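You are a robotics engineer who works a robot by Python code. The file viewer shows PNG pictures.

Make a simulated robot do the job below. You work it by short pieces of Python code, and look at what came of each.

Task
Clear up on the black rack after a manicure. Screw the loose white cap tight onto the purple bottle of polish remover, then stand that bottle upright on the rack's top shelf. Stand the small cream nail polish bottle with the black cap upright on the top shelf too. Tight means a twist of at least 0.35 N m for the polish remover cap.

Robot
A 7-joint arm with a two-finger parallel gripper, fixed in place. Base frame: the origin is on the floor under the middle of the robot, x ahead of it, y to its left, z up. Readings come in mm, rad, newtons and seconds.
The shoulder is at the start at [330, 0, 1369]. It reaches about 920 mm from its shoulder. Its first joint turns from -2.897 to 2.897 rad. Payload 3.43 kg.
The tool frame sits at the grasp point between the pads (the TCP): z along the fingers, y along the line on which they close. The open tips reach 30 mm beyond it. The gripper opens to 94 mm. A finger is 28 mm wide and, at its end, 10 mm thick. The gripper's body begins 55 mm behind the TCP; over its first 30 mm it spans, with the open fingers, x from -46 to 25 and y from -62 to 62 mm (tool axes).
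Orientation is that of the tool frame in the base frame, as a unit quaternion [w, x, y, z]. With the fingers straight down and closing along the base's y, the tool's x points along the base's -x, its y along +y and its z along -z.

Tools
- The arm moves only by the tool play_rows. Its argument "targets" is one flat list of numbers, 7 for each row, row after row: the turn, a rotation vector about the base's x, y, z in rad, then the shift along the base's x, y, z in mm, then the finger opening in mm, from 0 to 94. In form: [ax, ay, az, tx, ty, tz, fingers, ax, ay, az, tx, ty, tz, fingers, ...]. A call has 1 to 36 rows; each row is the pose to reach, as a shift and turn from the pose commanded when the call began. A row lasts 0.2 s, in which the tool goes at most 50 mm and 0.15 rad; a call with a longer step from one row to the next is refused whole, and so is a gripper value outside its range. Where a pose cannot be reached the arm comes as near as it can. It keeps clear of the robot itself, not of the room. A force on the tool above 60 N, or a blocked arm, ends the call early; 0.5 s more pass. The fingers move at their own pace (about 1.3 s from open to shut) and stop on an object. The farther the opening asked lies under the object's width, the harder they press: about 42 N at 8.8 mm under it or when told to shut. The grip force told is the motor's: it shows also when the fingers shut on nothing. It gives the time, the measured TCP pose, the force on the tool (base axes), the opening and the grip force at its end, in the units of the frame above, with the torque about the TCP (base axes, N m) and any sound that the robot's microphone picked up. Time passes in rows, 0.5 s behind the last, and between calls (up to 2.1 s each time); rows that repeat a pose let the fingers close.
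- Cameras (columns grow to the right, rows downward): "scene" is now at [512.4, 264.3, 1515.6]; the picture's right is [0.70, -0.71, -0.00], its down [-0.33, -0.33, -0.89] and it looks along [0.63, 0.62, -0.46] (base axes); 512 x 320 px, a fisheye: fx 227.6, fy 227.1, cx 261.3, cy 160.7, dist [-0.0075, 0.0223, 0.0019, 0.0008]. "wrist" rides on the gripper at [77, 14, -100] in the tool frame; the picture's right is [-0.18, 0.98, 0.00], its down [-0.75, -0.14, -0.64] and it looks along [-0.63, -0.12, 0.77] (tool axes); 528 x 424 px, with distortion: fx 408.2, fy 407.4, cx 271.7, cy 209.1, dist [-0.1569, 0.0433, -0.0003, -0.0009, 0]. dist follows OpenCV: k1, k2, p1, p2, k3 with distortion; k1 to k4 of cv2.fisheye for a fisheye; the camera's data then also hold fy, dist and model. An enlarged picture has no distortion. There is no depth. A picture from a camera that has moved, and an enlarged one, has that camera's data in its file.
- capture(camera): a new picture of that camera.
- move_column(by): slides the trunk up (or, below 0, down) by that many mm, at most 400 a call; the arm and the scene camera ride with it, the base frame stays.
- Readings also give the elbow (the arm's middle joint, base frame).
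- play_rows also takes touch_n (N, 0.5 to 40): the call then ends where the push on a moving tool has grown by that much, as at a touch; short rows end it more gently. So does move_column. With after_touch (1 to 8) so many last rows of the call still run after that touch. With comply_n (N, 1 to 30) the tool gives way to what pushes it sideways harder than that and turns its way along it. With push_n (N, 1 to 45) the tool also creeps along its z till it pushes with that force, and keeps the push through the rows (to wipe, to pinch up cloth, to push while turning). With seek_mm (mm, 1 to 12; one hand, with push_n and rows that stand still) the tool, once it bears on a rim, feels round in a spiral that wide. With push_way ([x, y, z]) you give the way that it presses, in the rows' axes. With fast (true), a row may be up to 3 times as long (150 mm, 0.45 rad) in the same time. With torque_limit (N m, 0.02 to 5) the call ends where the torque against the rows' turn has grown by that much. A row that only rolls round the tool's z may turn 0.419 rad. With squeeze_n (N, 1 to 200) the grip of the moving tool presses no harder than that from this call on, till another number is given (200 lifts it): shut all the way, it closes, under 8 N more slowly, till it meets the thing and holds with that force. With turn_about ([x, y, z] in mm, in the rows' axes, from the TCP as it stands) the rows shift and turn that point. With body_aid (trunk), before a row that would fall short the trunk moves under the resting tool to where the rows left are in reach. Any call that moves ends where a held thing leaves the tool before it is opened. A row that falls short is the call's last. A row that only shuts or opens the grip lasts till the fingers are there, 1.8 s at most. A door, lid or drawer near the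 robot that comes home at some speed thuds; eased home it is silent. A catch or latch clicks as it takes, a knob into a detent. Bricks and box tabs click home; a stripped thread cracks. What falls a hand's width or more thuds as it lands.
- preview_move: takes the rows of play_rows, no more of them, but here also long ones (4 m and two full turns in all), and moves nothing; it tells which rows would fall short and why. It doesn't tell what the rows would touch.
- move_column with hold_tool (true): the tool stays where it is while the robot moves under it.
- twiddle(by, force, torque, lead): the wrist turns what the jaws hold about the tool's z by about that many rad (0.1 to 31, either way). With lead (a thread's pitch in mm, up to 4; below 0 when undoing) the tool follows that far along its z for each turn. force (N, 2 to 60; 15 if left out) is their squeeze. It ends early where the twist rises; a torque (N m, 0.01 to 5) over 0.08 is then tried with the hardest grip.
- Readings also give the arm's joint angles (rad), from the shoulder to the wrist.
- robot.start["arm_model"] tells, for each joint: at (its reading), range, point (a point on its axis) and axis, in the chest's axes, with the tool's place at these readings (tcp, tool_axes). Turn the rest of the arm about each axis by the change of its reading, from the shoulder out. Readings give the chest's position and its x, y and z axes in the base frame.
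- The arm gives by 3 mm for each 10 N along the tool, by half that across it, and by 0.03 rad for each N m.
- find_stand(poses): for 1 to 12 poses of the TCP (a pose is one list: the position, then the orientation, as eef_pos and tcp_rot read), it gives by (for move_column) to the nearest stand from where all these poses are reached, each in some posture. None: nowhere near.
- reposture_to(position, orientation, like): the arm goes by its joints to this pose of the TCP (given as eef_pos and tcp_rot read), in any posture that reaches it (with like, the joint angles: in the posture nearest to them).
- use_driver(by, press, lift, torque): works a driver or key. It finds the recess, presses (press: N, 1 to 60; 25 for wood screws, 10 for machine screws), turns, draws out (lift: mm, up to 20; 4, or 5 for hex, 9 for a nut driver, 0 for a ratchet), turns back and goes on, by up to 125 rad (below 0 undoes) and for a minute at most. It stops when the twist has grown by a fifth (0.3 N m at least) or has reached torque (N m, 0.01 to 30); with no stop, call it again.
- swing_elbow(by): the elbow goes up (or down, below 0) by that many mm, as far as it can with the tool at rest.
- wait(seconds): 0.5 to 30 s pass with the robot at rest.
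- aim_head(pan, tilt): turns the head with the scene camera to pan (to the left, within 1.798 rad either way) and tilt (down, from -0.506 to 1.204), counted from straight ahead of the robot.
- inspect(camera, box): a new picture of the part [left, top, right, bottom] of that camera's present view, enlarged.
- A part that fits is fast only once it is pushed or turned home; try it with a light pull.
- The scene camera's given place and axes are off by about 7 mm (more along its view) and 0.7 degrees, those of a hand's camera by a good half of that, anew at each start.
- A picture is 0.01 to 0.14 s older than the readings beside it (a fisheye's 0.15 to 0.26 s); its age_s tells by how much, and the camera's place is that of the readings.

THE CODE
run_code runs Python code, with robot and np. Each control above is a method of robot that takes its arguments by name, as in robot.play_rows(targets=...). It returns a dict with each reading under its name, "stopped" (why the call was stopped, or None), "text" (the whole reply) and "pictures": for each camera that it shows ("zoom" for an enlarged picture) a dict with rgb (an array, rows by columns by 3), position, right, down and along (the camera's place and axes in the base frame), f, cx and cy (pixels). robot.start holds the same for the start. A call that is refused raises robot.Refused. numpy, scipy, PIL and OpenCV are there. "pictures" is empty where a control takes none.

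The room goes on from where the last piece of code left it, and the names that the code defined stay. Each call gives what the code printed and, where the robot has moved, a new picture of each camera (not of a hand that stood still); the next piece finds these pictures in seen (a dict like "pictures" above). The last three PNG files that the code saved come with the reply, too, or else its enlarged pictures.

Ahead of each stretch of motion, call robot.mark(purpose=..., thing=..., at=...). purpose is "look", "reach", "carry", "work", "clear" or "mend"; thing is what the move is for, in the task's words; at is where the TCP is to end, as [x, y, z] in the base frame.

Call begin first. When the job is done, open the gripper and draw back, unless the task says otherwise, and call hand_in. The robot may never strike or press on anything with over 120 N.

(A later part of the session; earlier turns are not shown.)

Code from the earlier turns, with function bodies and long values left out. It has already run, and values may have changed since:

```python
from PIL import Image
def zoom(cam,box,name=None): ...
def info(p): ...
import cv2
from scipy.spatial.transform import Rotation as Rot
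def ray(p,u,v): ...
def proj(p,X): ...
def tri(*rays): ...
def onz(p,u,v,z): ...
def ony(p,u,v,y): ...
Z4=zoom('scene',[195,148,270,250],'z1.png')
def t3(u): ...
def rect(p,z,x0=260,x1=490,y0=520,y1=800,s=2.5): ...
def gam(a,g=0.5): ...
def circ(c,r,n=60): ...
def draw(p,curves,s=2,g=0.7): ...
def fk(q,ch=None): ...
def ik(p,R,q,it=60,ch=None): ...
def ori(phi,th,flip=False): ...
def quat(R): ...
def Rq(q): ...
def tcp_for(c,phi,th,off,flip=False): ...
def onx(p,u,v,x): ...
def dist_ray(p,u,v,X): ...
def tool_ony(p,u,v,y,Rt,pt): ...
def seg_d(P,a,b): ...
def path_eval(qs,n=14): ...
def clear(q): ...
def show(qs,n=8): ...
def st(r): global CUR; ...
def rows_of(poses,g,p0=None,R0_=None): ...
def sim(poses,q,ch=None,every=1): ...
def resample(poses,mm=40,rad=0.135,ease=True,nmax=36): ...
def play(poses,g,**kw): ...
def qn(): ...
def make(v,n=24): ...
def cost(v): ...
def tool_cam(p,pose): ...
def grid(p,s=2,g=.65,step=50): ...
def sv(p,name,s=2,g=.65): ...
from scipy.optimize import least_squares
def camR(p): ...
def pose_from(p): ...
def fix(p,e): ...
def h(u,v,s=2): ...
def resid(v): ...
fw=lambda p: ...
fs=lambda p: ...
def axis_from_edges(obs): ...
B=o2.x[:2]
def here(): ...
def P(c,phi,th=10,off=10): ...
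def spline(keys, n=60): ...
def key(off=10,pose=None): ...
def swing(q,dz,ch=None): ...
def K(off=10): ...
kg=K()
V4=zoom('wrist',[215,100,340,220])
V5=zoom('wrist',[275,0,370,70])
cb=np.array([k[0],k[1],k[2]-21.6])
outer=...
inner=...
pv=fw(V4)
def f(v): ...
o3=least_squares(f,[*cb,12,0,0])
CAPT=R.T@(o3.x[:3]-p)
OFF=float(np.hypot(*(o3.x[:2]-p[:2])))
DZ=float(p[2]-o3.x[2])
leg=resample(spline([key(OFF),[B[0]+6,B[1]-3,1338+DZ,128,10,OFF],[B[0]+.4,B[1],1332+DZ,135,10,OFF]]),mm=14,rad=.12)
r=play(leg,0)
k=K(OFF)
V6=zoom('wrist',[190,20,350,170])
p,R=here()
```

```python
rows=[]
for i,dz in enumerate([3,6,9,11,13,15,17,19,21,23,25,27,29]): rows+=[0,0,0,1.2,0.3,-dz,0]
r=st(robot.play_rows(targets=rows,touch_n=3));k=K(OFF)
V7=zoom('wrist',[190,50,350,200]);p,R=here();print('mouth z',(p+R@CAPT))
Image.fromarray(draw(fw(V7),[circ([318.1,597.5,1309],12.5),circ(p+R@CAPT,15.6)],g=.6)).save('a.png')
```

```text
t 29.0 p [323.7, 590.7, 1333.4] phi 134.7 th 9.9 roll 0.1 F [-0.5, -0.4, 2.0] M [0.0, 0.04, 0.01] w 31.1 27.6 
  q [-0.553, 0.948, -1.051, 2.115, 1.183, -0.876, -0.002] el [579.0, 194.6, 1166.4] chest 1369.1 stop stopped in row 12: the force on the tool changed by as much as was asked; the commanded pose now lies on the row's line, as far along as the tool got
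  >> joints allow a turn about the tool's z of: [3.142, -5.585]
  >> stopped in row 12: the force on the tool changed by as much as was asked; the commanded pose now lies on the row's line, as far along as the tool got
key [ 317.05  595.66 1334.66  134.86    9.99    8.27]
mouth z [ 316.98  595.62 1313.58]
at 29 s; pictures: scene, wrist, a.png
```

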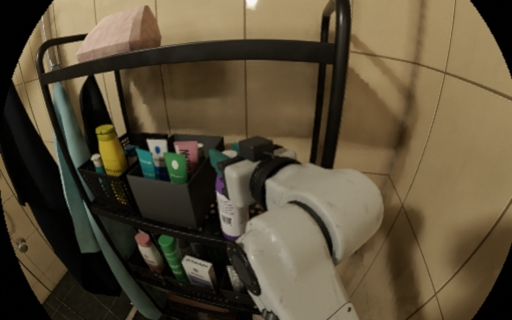

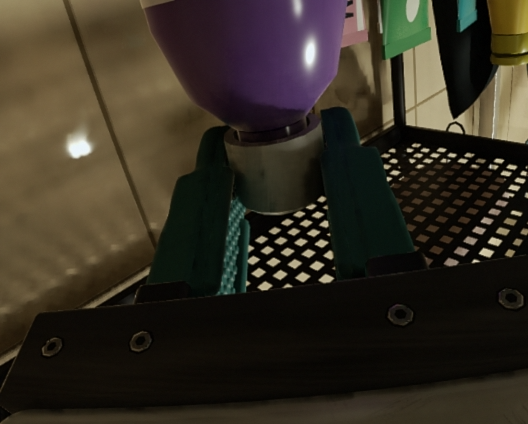

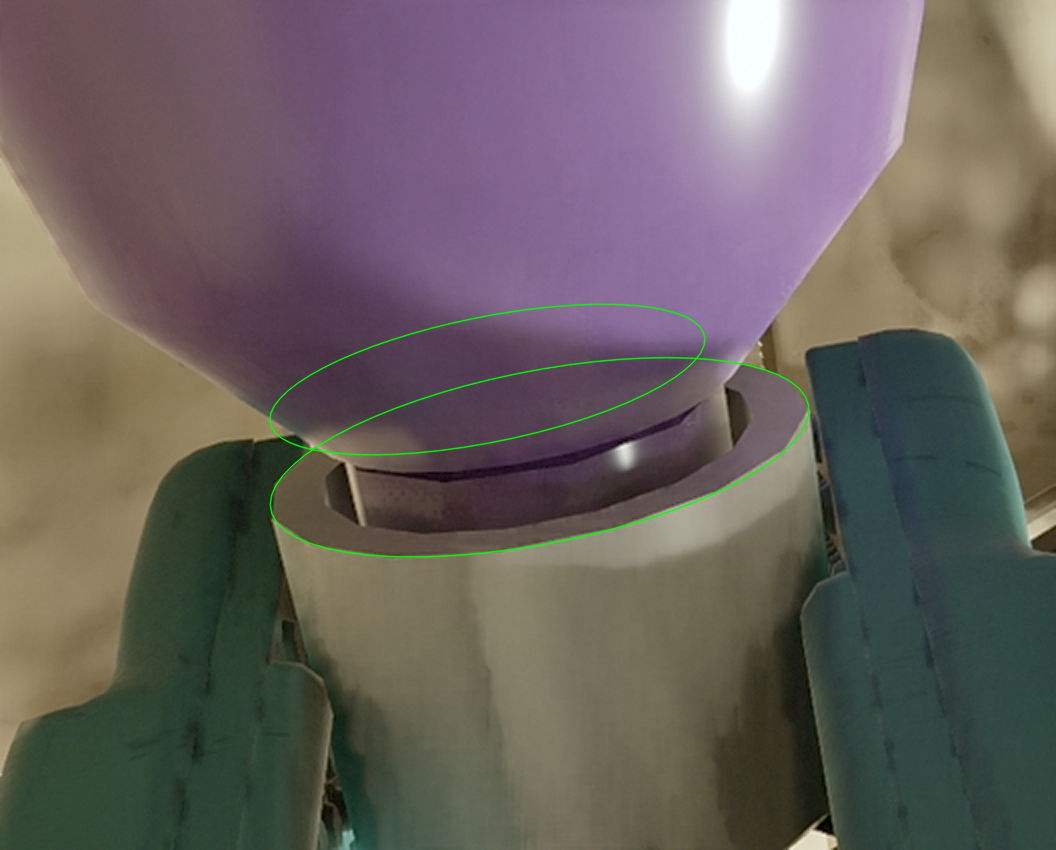

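```python
def arc_rows(phi0,dphi,g,step=0.14,dz=0,ease=True,off=None):
    off=OFF if off is None else off
    a=np.radians(dphi);n=int(np.ceil(abs(a)/step))+(1 if ease else 0);w=np.ones(n)
    if ease:w[0]=w[-1]=.5
    s=np.cumsum(w)/w.sum();f0=np.radians(phi0);rows=[]
    for t in s:
        rows+=[0,0,a*t,off*(np.cos(f0)-np.cos(f0+a*t)),off*(np.sin(f0)-np.sin(f0+a*t)),dz*t,g]
    return [float(x) for x in rows]
rows=arc_rows(135,-100,0)
pv=robot.preview_move(targets=rows)['text'];print(pv)
if 'every row' in pv:
    robot.mark(purpose="work",thing="white cap",at=P([318,597,1333],35,10,OFF)[0].round().tolist())
    r=st(robot.play_rows(targets=rows,push_n=7,push_way=[0,0,-1],torque_limit=0.4));k=K(OFF)
    V8=zoom('wrist',[190,50,350,200]);sv(V8,'a.png')
    Z13=zoom('scene',[175,125,295,245]);sv(Z13,'b.png')
```

```text
every row is in reach
t 32.3 p [311.0, 590.1, 1332.7] phi 35.0 th 9.5 roll 0.2 F [0.6, 0.2, 5.1] M [0.04, -0.03, 0.03] w 31.1 27.7 
  q [-1.358, 0.967, -0.995, 1.614, -0.726, -2.03, 1.105] el [366.6, 318.5, 1175.9] chest 1369.2 stop None
  >> joints allow a turn about the tool's z of: [2.094, -4.014]
key [ 319.13  595.61 1333.27   34.89    9.52    8.27]
at 32 s; pictures: scene, wrist, a.png, b.png
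```

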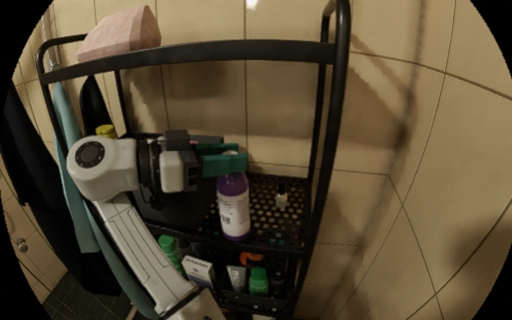

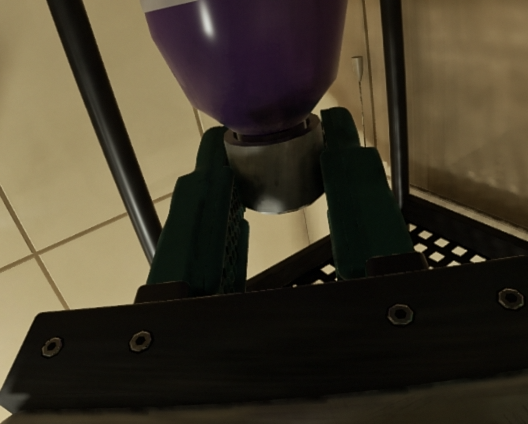

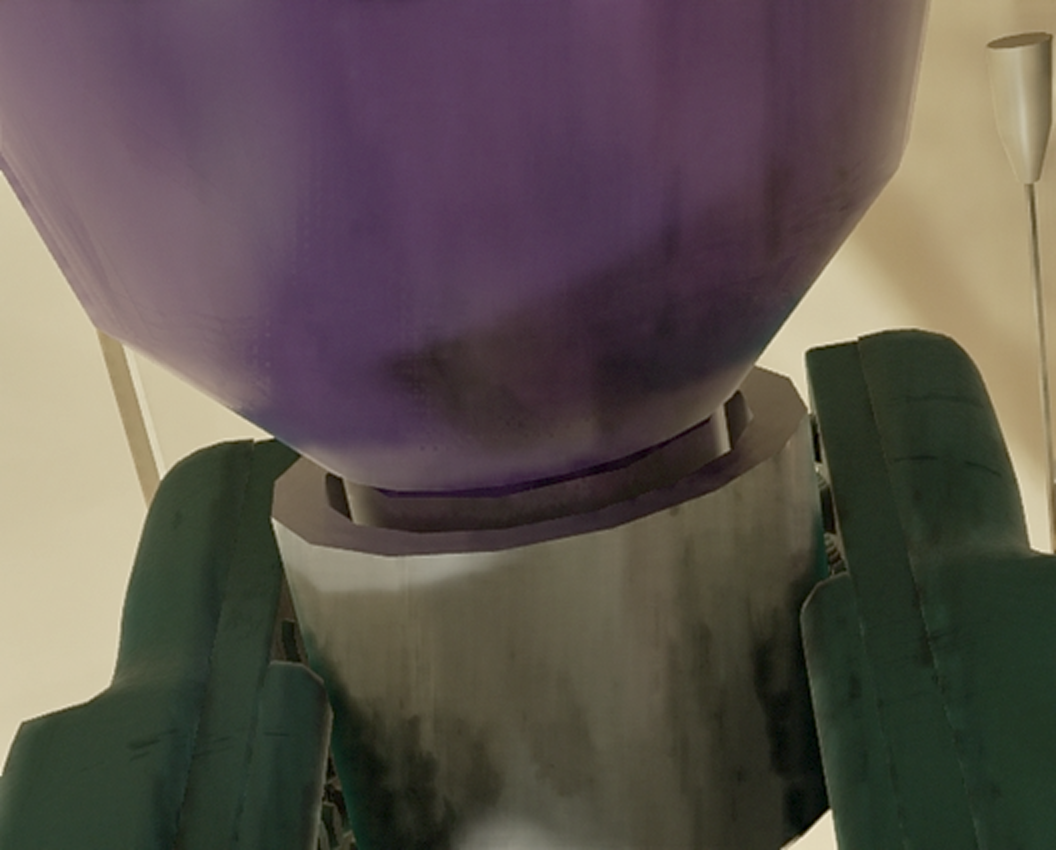

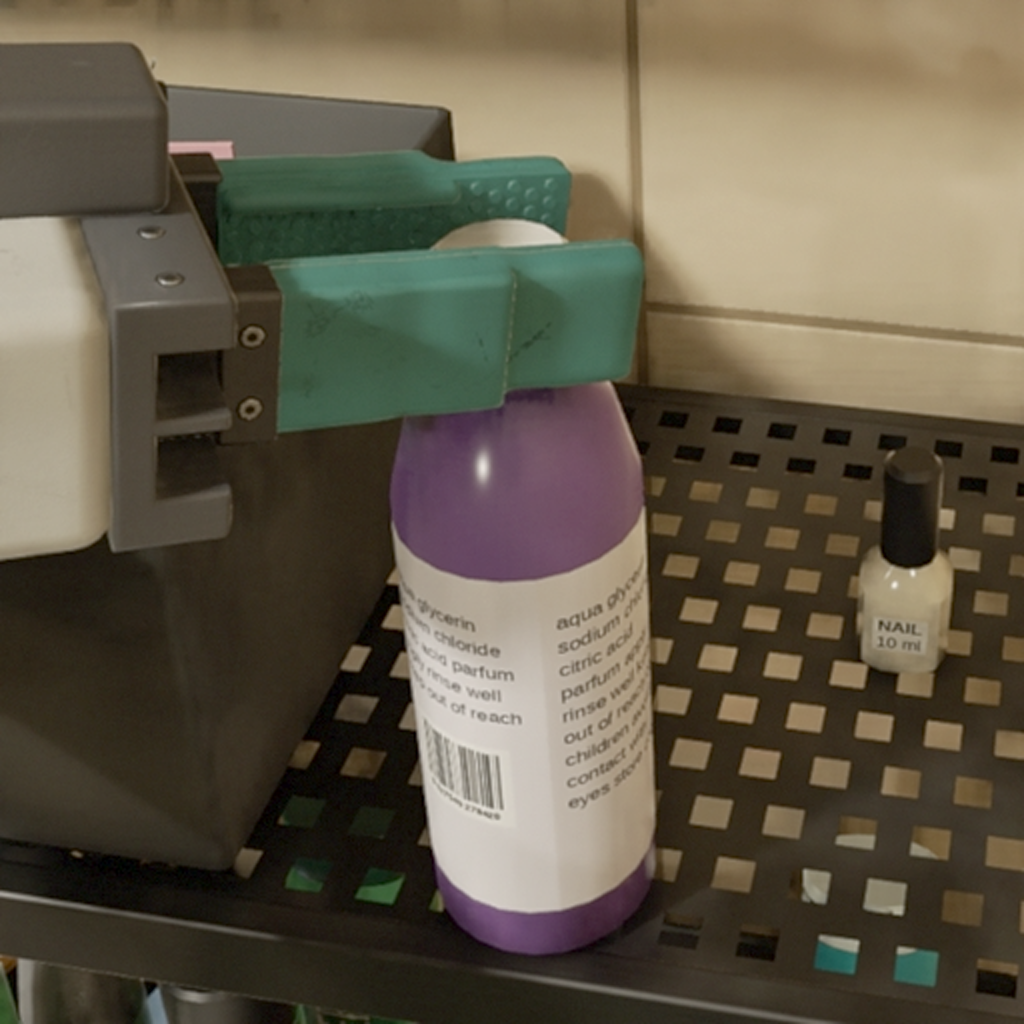

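```python
def unwrap(p,c,z0=1170,z1=1262,r=28.3):
    a=np.radians(np.arange(-150,10,0.5));z=np.arange(z1,z0,-.25);A_,Z_=np.meshgrid(a,z)
    uv=proj(fs(p),np.stack([c[0]+r*np.cos(A_.ravel()),c[1]+r*np.sin(A_.ravel()),Z_.ravel()],1)).astype(np.float32).reshape(*A_.shape,2)
    return cv2.remap(p['rgb'],uv[...,0],uv[...,1],cv2.INTER_LINEAR)
def regrip(phi0,dphi,up=0.,dz=0.):
    a=np.array(arc_rows(phi0,dphi,46,dz=dz)).reshape(-1,7);a[:,5]+=up
    last=a[-1].copy();last[6]=0
    pre=[[0,0,0,0,0,up,0]] if up>1.5 else []
    return st(robot.play_rows(targets=np.vstack(pre+[[0,0,0,0,0,up,46],a,last]).ravel().tolist(),squeeze_n=200))
r=regrip(35,100,up=0.6,dz=-0.8);k=K(OFF)
if r['stopped'] is None and 27<r['grip_width']<33:
    r=st(robot.play_rows(targets=arc_rows(135,-100,0),push_n=14,push_way=[0,0,-1],torque_limit=0.4));k=K(OFF)
V9=zoom('wrist',[190,50,350,200]);sv(V9,'a.png')
Z14=zoom('scene',[175,125,295,245]);sv(Z14,'b.png')
Image.fromarray(np.hstack([unwrap(p,B) for p in (Z4,Z13,Z14)])).save('c.png')
```

```text
t 37.9 p [323.8, 590.3, 1329.2] phi 135.0 th 9.9 roll 0.0 F [0.6, -1.5, 0.6] M [0.0, -0.05, 0.02] w 30.7 42.1 
  q [-0.75, 0.775, -0.759, 2.107, 1.136, -1.115, -0.12] el [517.0, 210.8, 1124.0] chest 1368.8 stop None
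  >> joints allow a turn about the tool's z of: [3.316, -5.585]
key [ 316.86  597.08 1328.99  134.94   10.04    8.27]
t 41.1 p [311.8, 591.3, 1328.8] phi 35.2 th 9.5 roll 0.1 F [1.0, 1.4, 11.8] M [0.02, -0.15, 0.02] w 30.7 42.3 
  q [-1.459, 0.878, -0.805, 1.595, -0.876, -1.922, 1.014] el [337.7, 301.9, 1150.5] chest 1368.8 stop None
  >> joints allow a turn about the tool's z of: [2.094, -4.014]
key [ 318.23  595.8  1327.65   35.2     9.53    8.27]
at 41 s; pictures: scene, wrist, a.png, b.png, c.png
```

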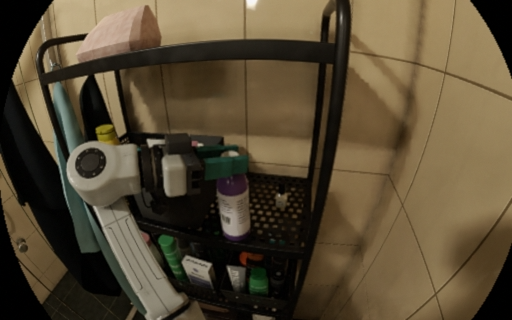

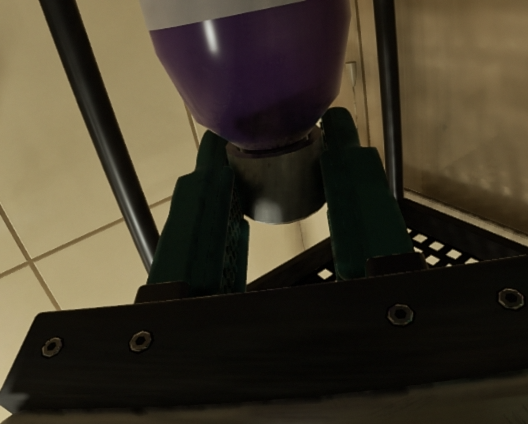

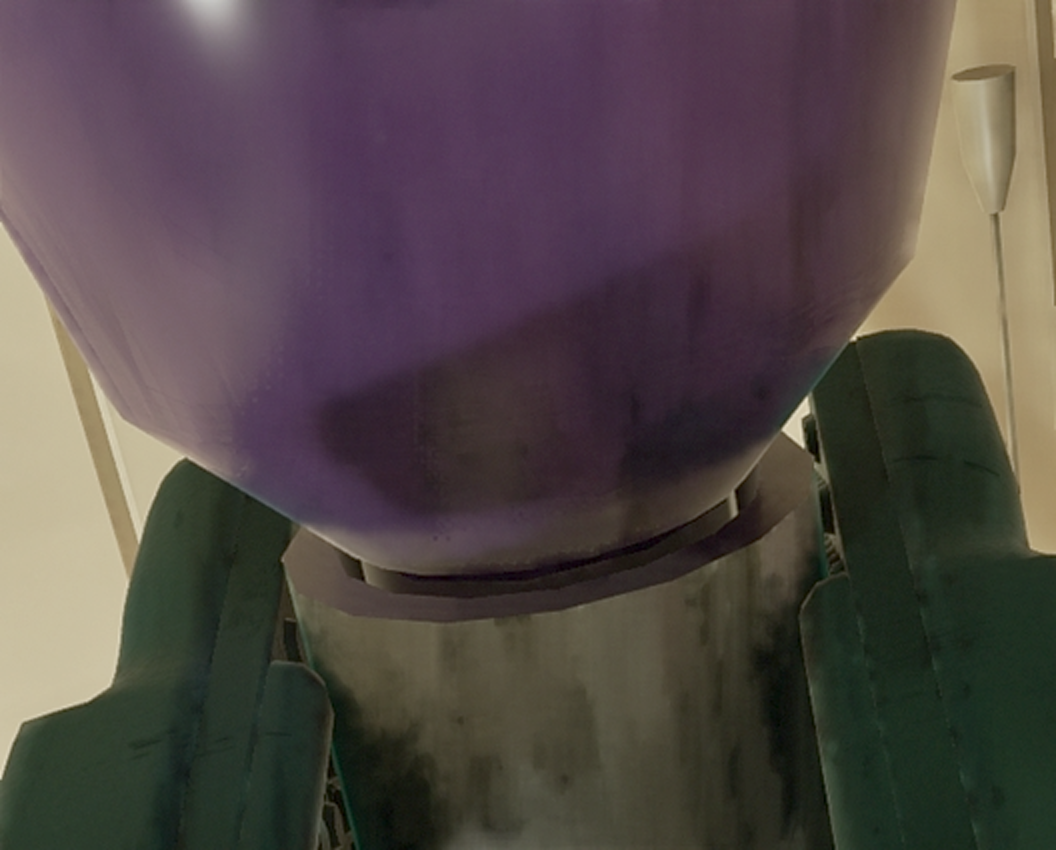

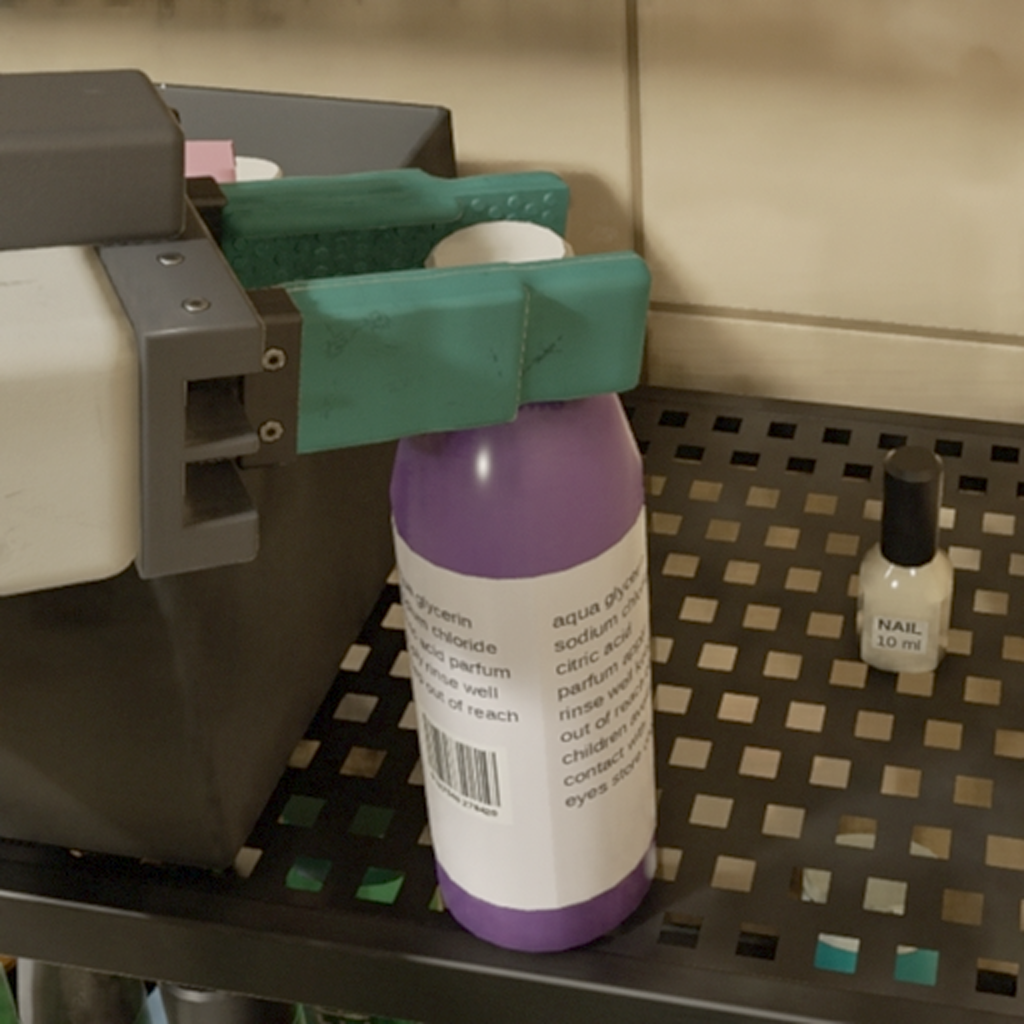

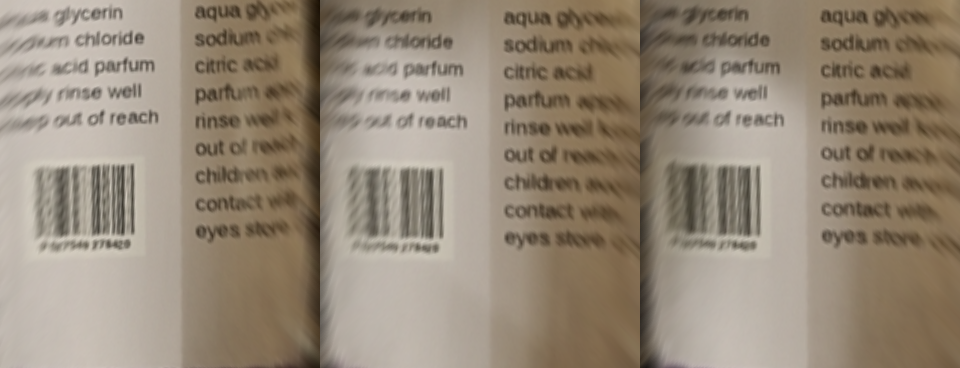

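```python
r=regrip(35,100,up=4.0,dz=0);k=K(OFF)
if r['stopped'] is None and 27<r['grip_width']<33:
    rows=[0,0,0,0,0,0,0]*3+arc_rows(135,-100,0,step=0.1)
    r=st(robot.play_rows(targets=rows,push_n=30,push_way=[0,0,-1],torque_limit=0.45));k=K(OFF)
V10=zoom('wrist',[190,50,350,200]);sv(V10,'a.png')
Z15=zoom('scene',[175,125,295,245]);sv(Z15,'b.png')
```

```text
t 46.7 p [323.2, 589.7, 1326.6] phi 134.9 th 9.9 roll -0.1 F [0.1, 0.4, 0.0] M [0.03, -0.06, -0.02] w 30.3 42.7 
  q [-0.857, 0.714, -0.616, 2.11, 1.105, -1.204, -0.169] el [487.7, 214.3, 1112.6] chest 1369.5 stop None
  >> joints allow a turn about the tool's z of: [3.316, -5.585]
key [ 316.02  595.94 1327.48  134.86    9.92    8.27]
t 52.7 p [310.1, 589.1, 1326.8] phi 35.7 th 8.5 roll 0.7 F [-0.8, -0.1, 29.7] M [0.19, -0.22, 0.25] w 30.3 42.6 
  q [-1.525, 0.824, -0.695, 1.59, -0.967, -1.845, 0.984] el [319.6, 290.4, 1139.7] chest 1369.7 stop None
  >> joints allow a turn about the tool's z of: [2.094, -4.014]
key [ 316.09  596.35 1325.92   35.64    8.6     8.27]
at 53 s; pictures: scene, wrist, a.png, b.png
```

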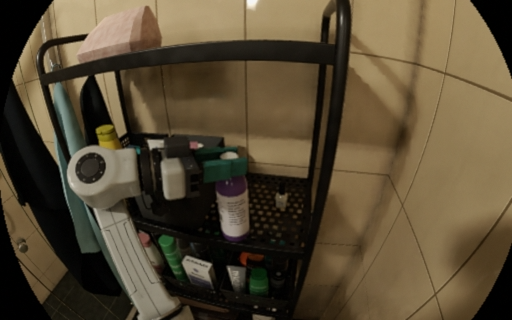

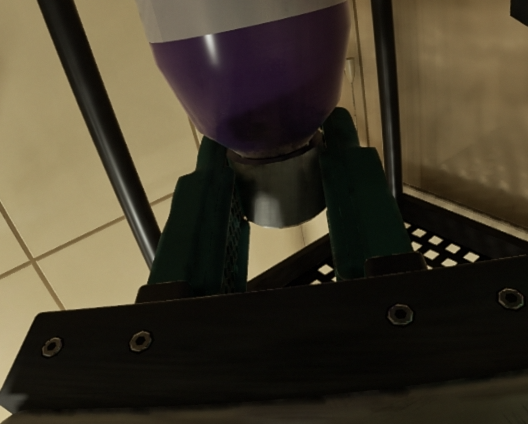

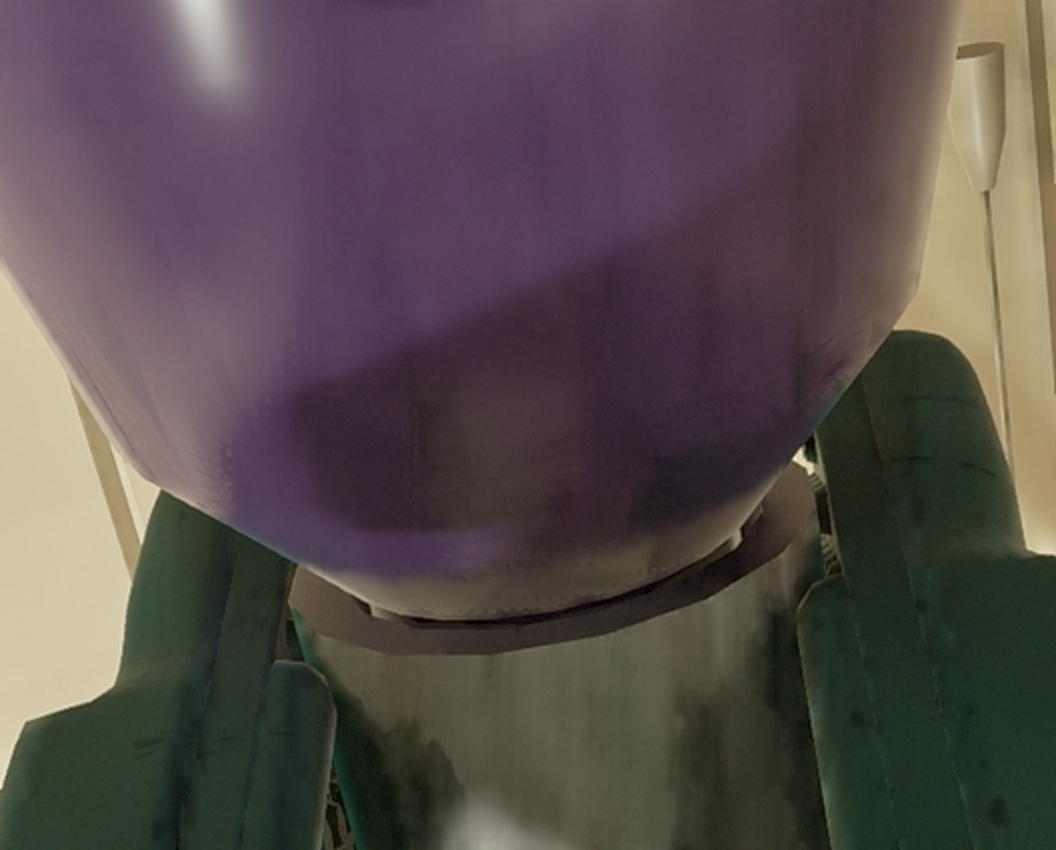

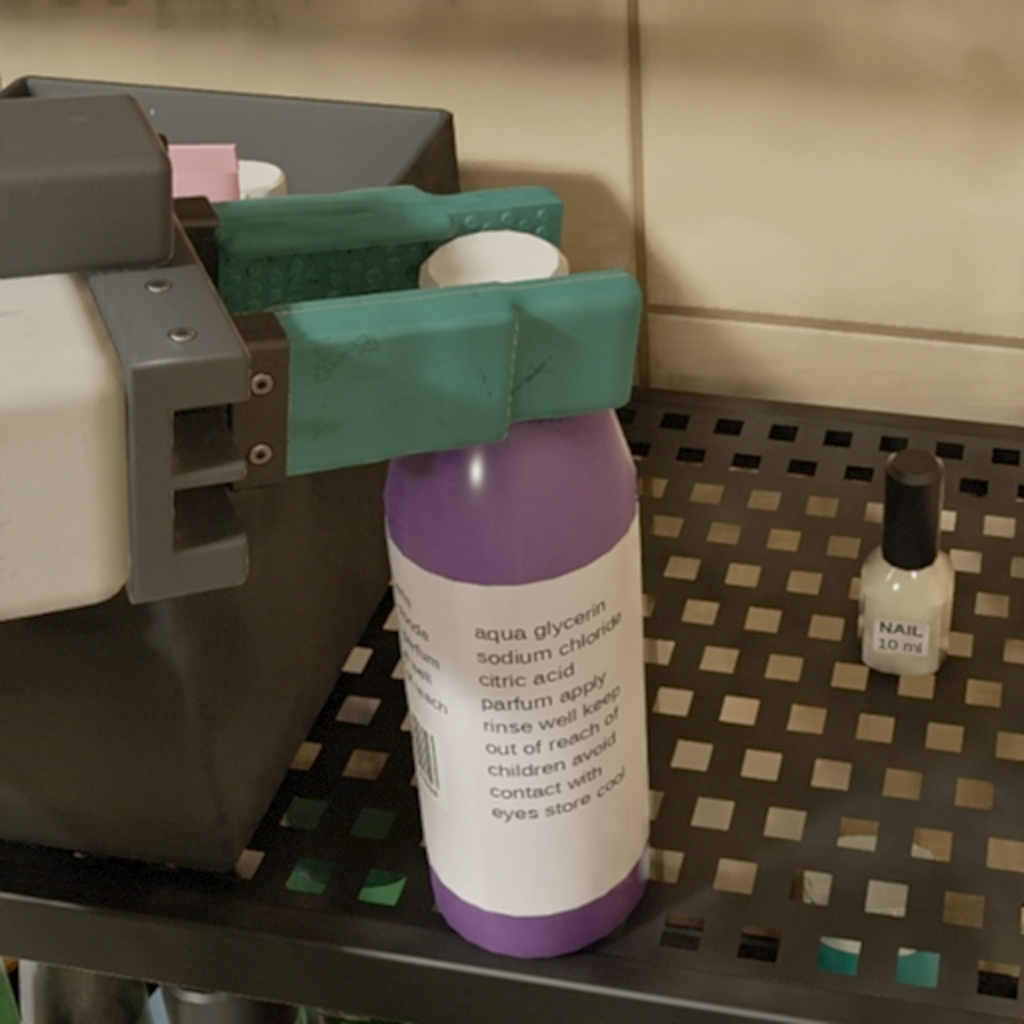

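```python
a=np.array(arc_rows(35,65,46,dz=6.5)).reshape(-1,7);a[:,5]+=7
s=a[:,2]/a[-1,2];a[:,3]+=s*(4*np.cos(np.radians(100))-0.8);a[:,4]+=s*4*np.sin(np.radians(100))
robot.mark(purpose="work",thing="white cap",at=[317,592,1331])
r=st(robot.play_rows(targets=np.vstack([[0,0,0,0,0,4,0],[0,0,0,0,0,7,0],[0,0,0,0,0,7,46],a]).ravel().tolist()));k=K(4)
V11=zoom('wrist',[180,60,380,240]);p,R=here()
Image.fromarray(draw(fw(V11),[circ([k[0],k[1],k[2]-20],15.6)],g=.55)).save('a.png')
```

```text
t 56.1 p [317.6, 591.7, 1326.4] phi 100.1 th 9.9 roll -0.1 F [0.3, -0.3, 0.8] M [0.03, -0.01, 0.01] w 45.4 0.0 
  q [-1.187, 0.578, -0.586, 2.217, 0.105, -1.293, 0.265] el [397.5, 219.2, 1075.7] chest 1368.8 stop None
  >> joints allow a turn about the tool's z of: [4.887, -5.411]
key [ 315.57  596.3  1326.54   99.88    9.92    4.  ]
at 56 s; pictures: scene, wrist, a.png
```

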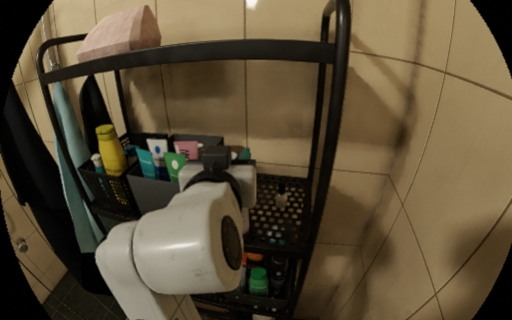

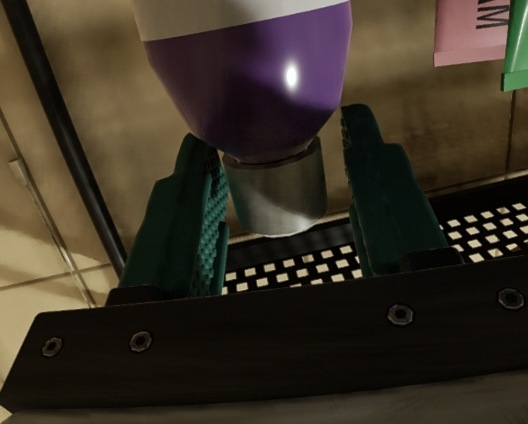

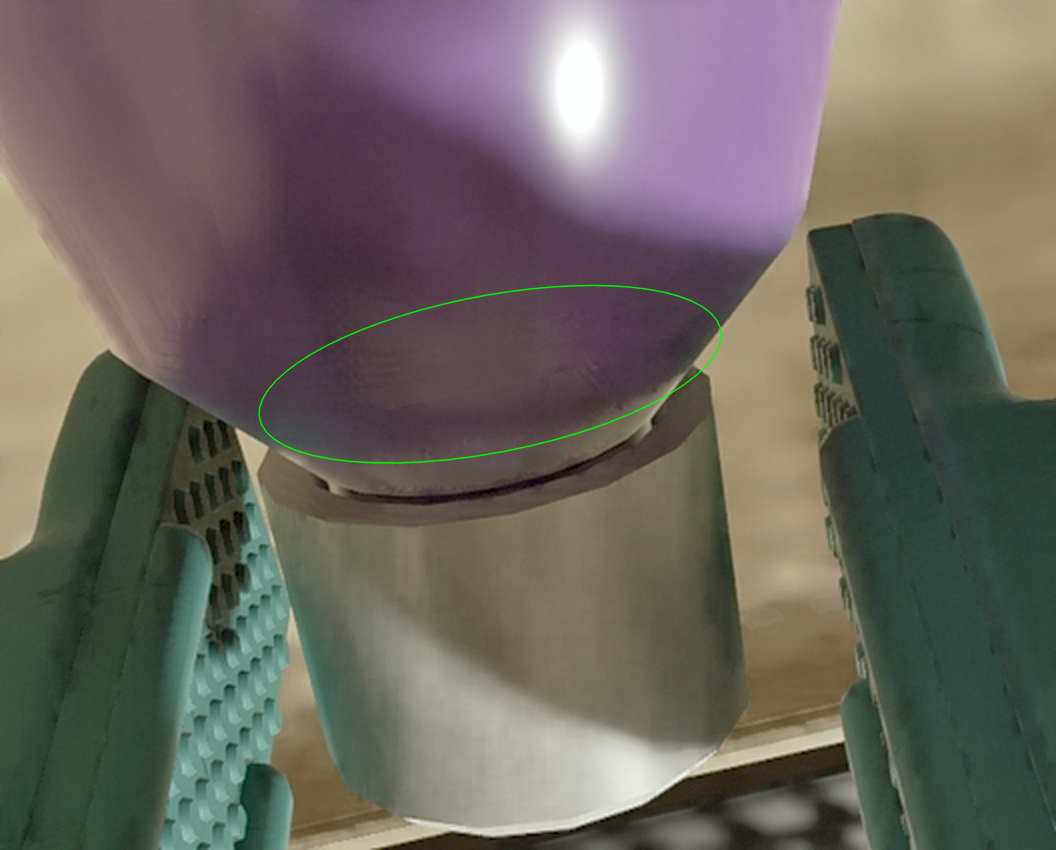

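```python
pv=fw(V11);outer=[(258,475),(273,505),(325,521),(410,527),(505,516),(595,490),(665,453),(705,413),(708,375)]
def f(v):
    r=[]
    for uv in outer:
        o,d=ray(pv,*h(*uv));X=o+d*(v[2]-o[2])/d[2];r.append(np.linalg.norm(X-v[:3])-15.6)
    return r
o3=least_squares(f,[316,596,1311]);p,R=here();rel=o3.x-p;print(o3.x,rel,o3.fun)
hh=np.array([np.cos(np.radians(100)),np.sin(np.radians(100)),0]);yy=np.array([-hh[1],hh[0],0])
off=float(rel@hh);lat=float(rel@yy);up=float(20+rel[2]);print(off,lat,up)
assert 1<off<8 and abs(lat)<2.5 and 2<up<7
d=lat*yy+[0,0,up]
r=st(robot.play_rows(targets=[0,0,0,*d,46,0,0,0,*d,0]));k=K(off)
def with_pitch(rows,deg):
    a=np.array(rows,float).reshape(-1,7)
    for i in range(len(a)):
        a[i,:3]=(Rot.from_rotvec(a[i,:3])*Rot.from_rotvec(yy*np.radians(deg)*min(1,(i+1)/3))).as_rotvec()
    return a.ravel().tolist()
rows=with_pitch([0]*7*4+arc_rows(100,-30,0,step=0.04,off=off),1.6)
r=st(robot.play_rows(targets=rows,push_n=45,push_way=[0,0,-1],torque_limit=0.42));k=K(off)
V12=zoom('wrist',[190,50,350,200]);sv(V12,'a.png')
Z16=zoom('scene',[175,125,295,245]);sv(Z16,'b.png')
```

```text
[ 316.74  595.85 1310.4 ] [  0.49   3.49 -16.14] [-0.18  0.19 -0.09  0.02  0.14  0.06 -0.21 -0.17  0.22]
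3.3517427363189958 -1.0838571447151806 3.858342322427916
t 57.6 p [316.4, 590.0, 1331.0] phi 100.0 th 9.8 roll -0.0 F [-0.9, -0.2, 0.7] M [-0.02, 0.05, 0.01] w 32.8 41.9 
  q [-1.187, 0.586, -0.583, 2.218, 0.11, -1.302, 0.267] el [400.0, 219.7, 1077.1] chest 1368.8 stop None
  >> joints allow a turn about the tool's z of: [4.887, -5.411]
key [ 314.91  594.94 1329.86  100.07    9.91    3.35]
t 59.0 p [318.4, 587.3, 1328.1] phi 100.0 th 9.5 roll -0.3 F [-0.5, -1.7, 2.7] M [-0.07, 0.0, -0.03] w 30.5 42.0 
  q [-1.18, 0.571, -0.588, 2.229, 0.105, -1.292, 0.258] el [396.0, 220.7, 1075.9] chest 1369.5 stop stopped in row 5: the torque grew by the amount asked; the commanded pose is now the measured one
  >> joints allow a turn about the tool's z of: [4.887, -5.411]
  >> stopped in row 5: the torque grew by the amount asked; the commanded pose is now the measured one
key [ 317.07  591.69 1326.4   100.      9.52    3.35]
at 59 s; pictures: scene, wrist, a.png, b.png
```

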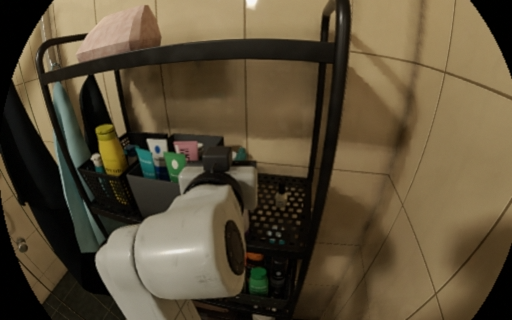

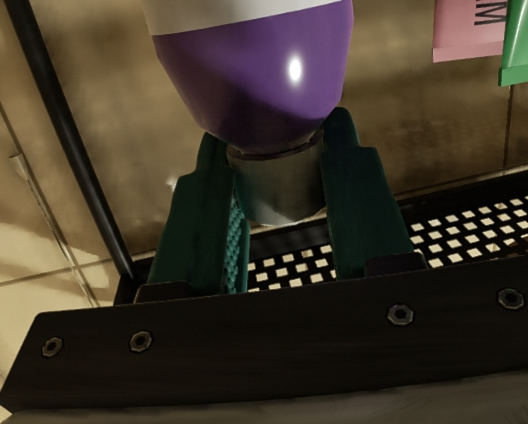

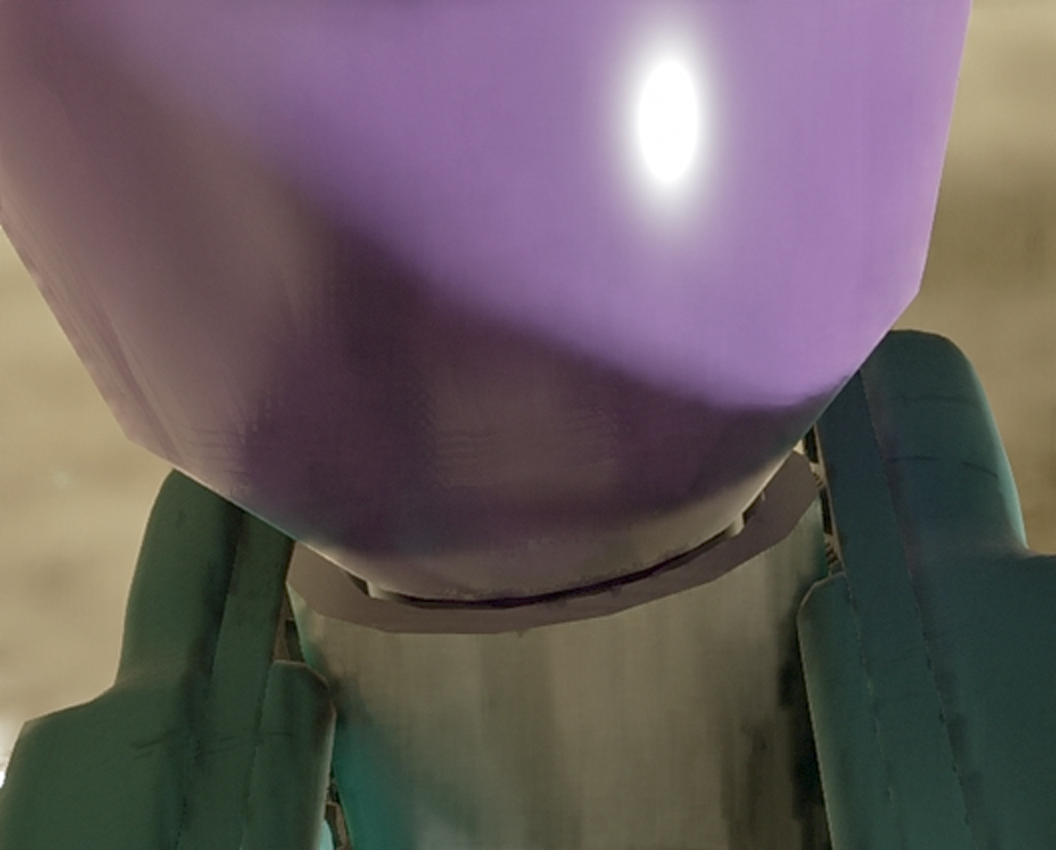

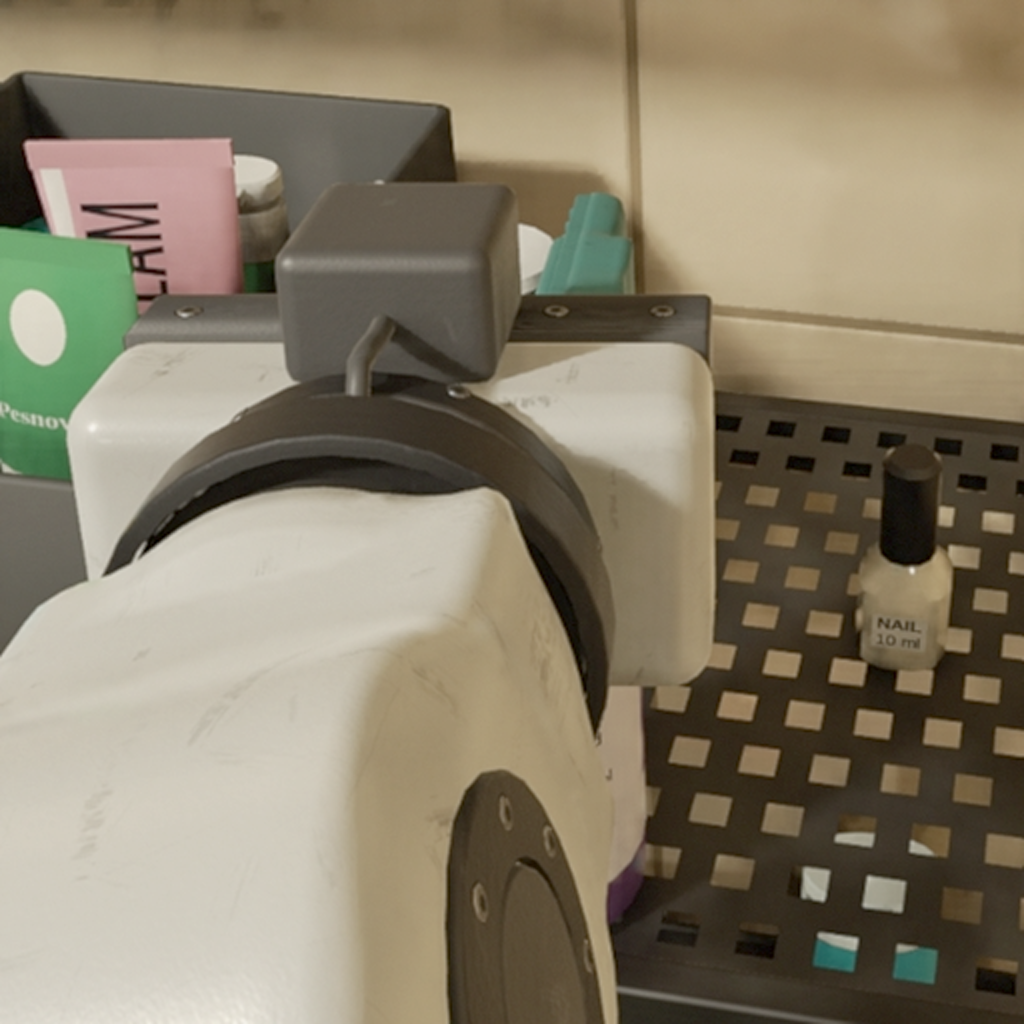

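```python
rows=[]
for s in (.35,.7,1,1,1,1): rows+=[*(yy*np.radians(1.0)*s+hh*np.radians(0.4)*s),-3.2*s,5.5*s,0,0]
r=st(robot.play_rows(targets=[float(x) for x in rows],push_n=45,push_way=[0,0,-1]));k=K(off)
def cop(r,phi):
    F=np.array(r.get('mean force',r['ft_force']),float);M=np.array(r['wrist_torque']);hz=-0.18
    x=(hz*F[0]-M[1])/F[2];y=(M[0]+hz*F[1])/F[2]
    print('centre of pressure from bottle axis mm',np.array([x,y])*1000-off*np.array([np.cos(np.radians(phi)),np.sin(np.radians(phi))]))
cop(r,100)
V13=zoom('wrist',[190,50,350,200]);sv(V13,'a.png')
```

```text
t 60.5 p [317.4, 587.4, 1325.9] phi 99.6 th 7.8 roll -0.3 F [2.3, -4.4, 44.2] M [0.29, 0.01, -0.07] w 30.5 41.7 
  q [-1.182, 0.548, -0.59, 2.225, 0.08, -1.244, 0.255] el [395.2, 211.7, 1069.8] chest 1367.9 stop None
  >> mean force: [2.8, -4.66, 42.84]
  >> joints allow a turn about the tool's z of: [4.887, -5.411]
key [ 317.95  590.99 1326.04   99.71    7.8     3.35]
centre of pressure from bottle axis mm [-11.42  23.05]
at 61 s; pictures: scene, wrist, a.png
```

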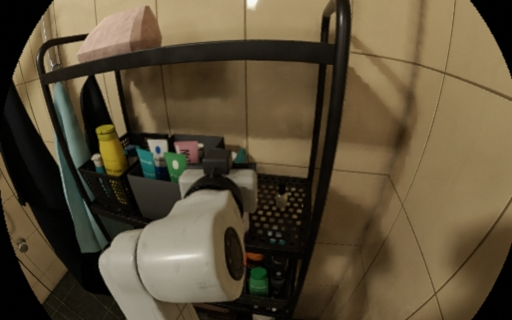

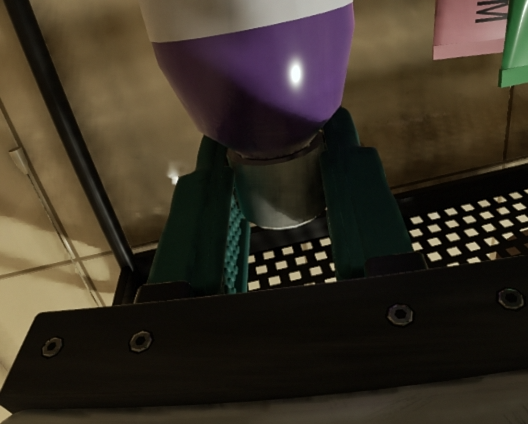

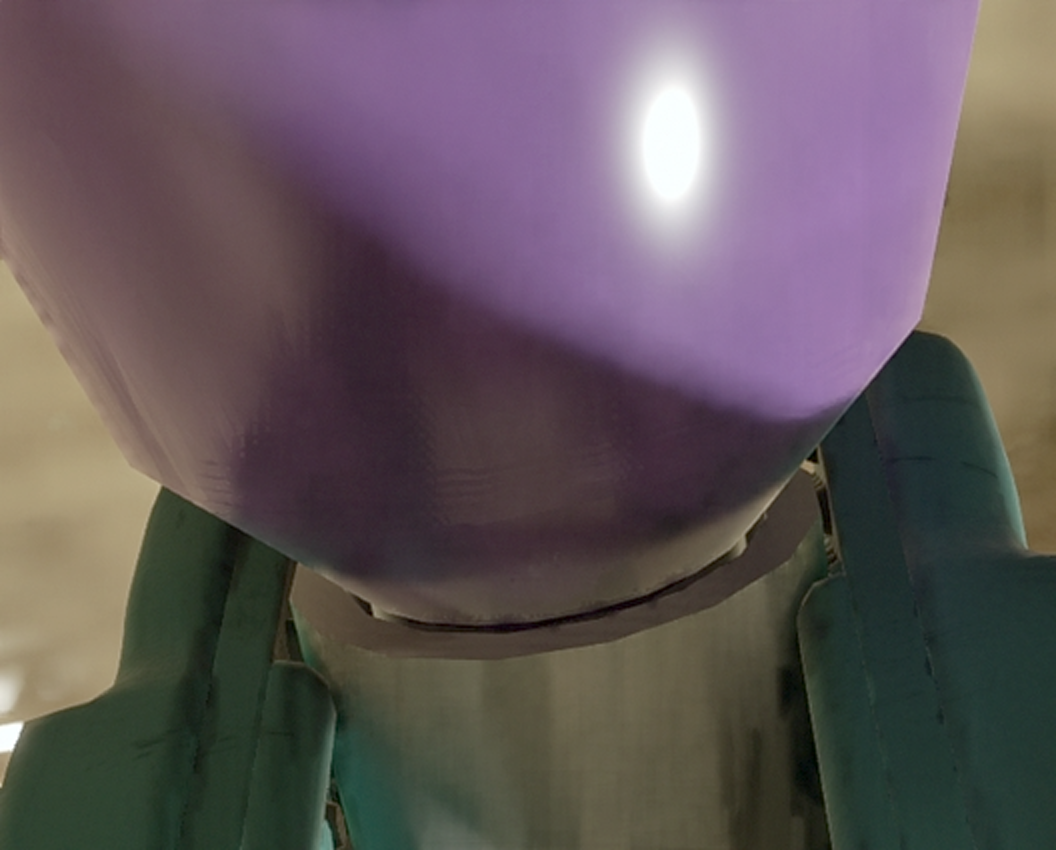

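```python
a=np.array([0]*7*2+arc_rows(100,-32,0,step=0.04,off=off),float).reshape(-1,7);a[:,3]+=1.3;a[:,4]+=-2.2
r=st(robot.play_rows(targets=a.ravel().tolist(),push_n=45,push_way=[0,0,-1],torque_limit=0.5));k=K(off);cop(r,k[3])
V14=zoom('wrist',[190,50,350,200]);sv(V14,'a.png')
Z17=zoom('scene',[175,125,295,245]);sv(Z17,'b.png')
```

```text
t 66.1 p [314.3, 587.8, 1325.1] phi 68.3 th 8.0 roll -0.0 F [-0.4, -2.1, 44.2] M [0.05, -0.32, 0.11] w 30.6 42.6 
  q [-1.407, 0.611, -0.625, 2.011, -0.632, -1.443, 0.641] el [348.2, 235.9, 1079.4] chest 1367.9 stop None
  >> joints allow a turn about the tool's z of: [2.618, -4.363]
key [ 316.07  591.2  1324.25   68.39    8.11    3.35]
centre of pressure from bottle axis mm [7.63 6.57]
at 66 s; pictures: scene, wrist, a.png, b.png
```

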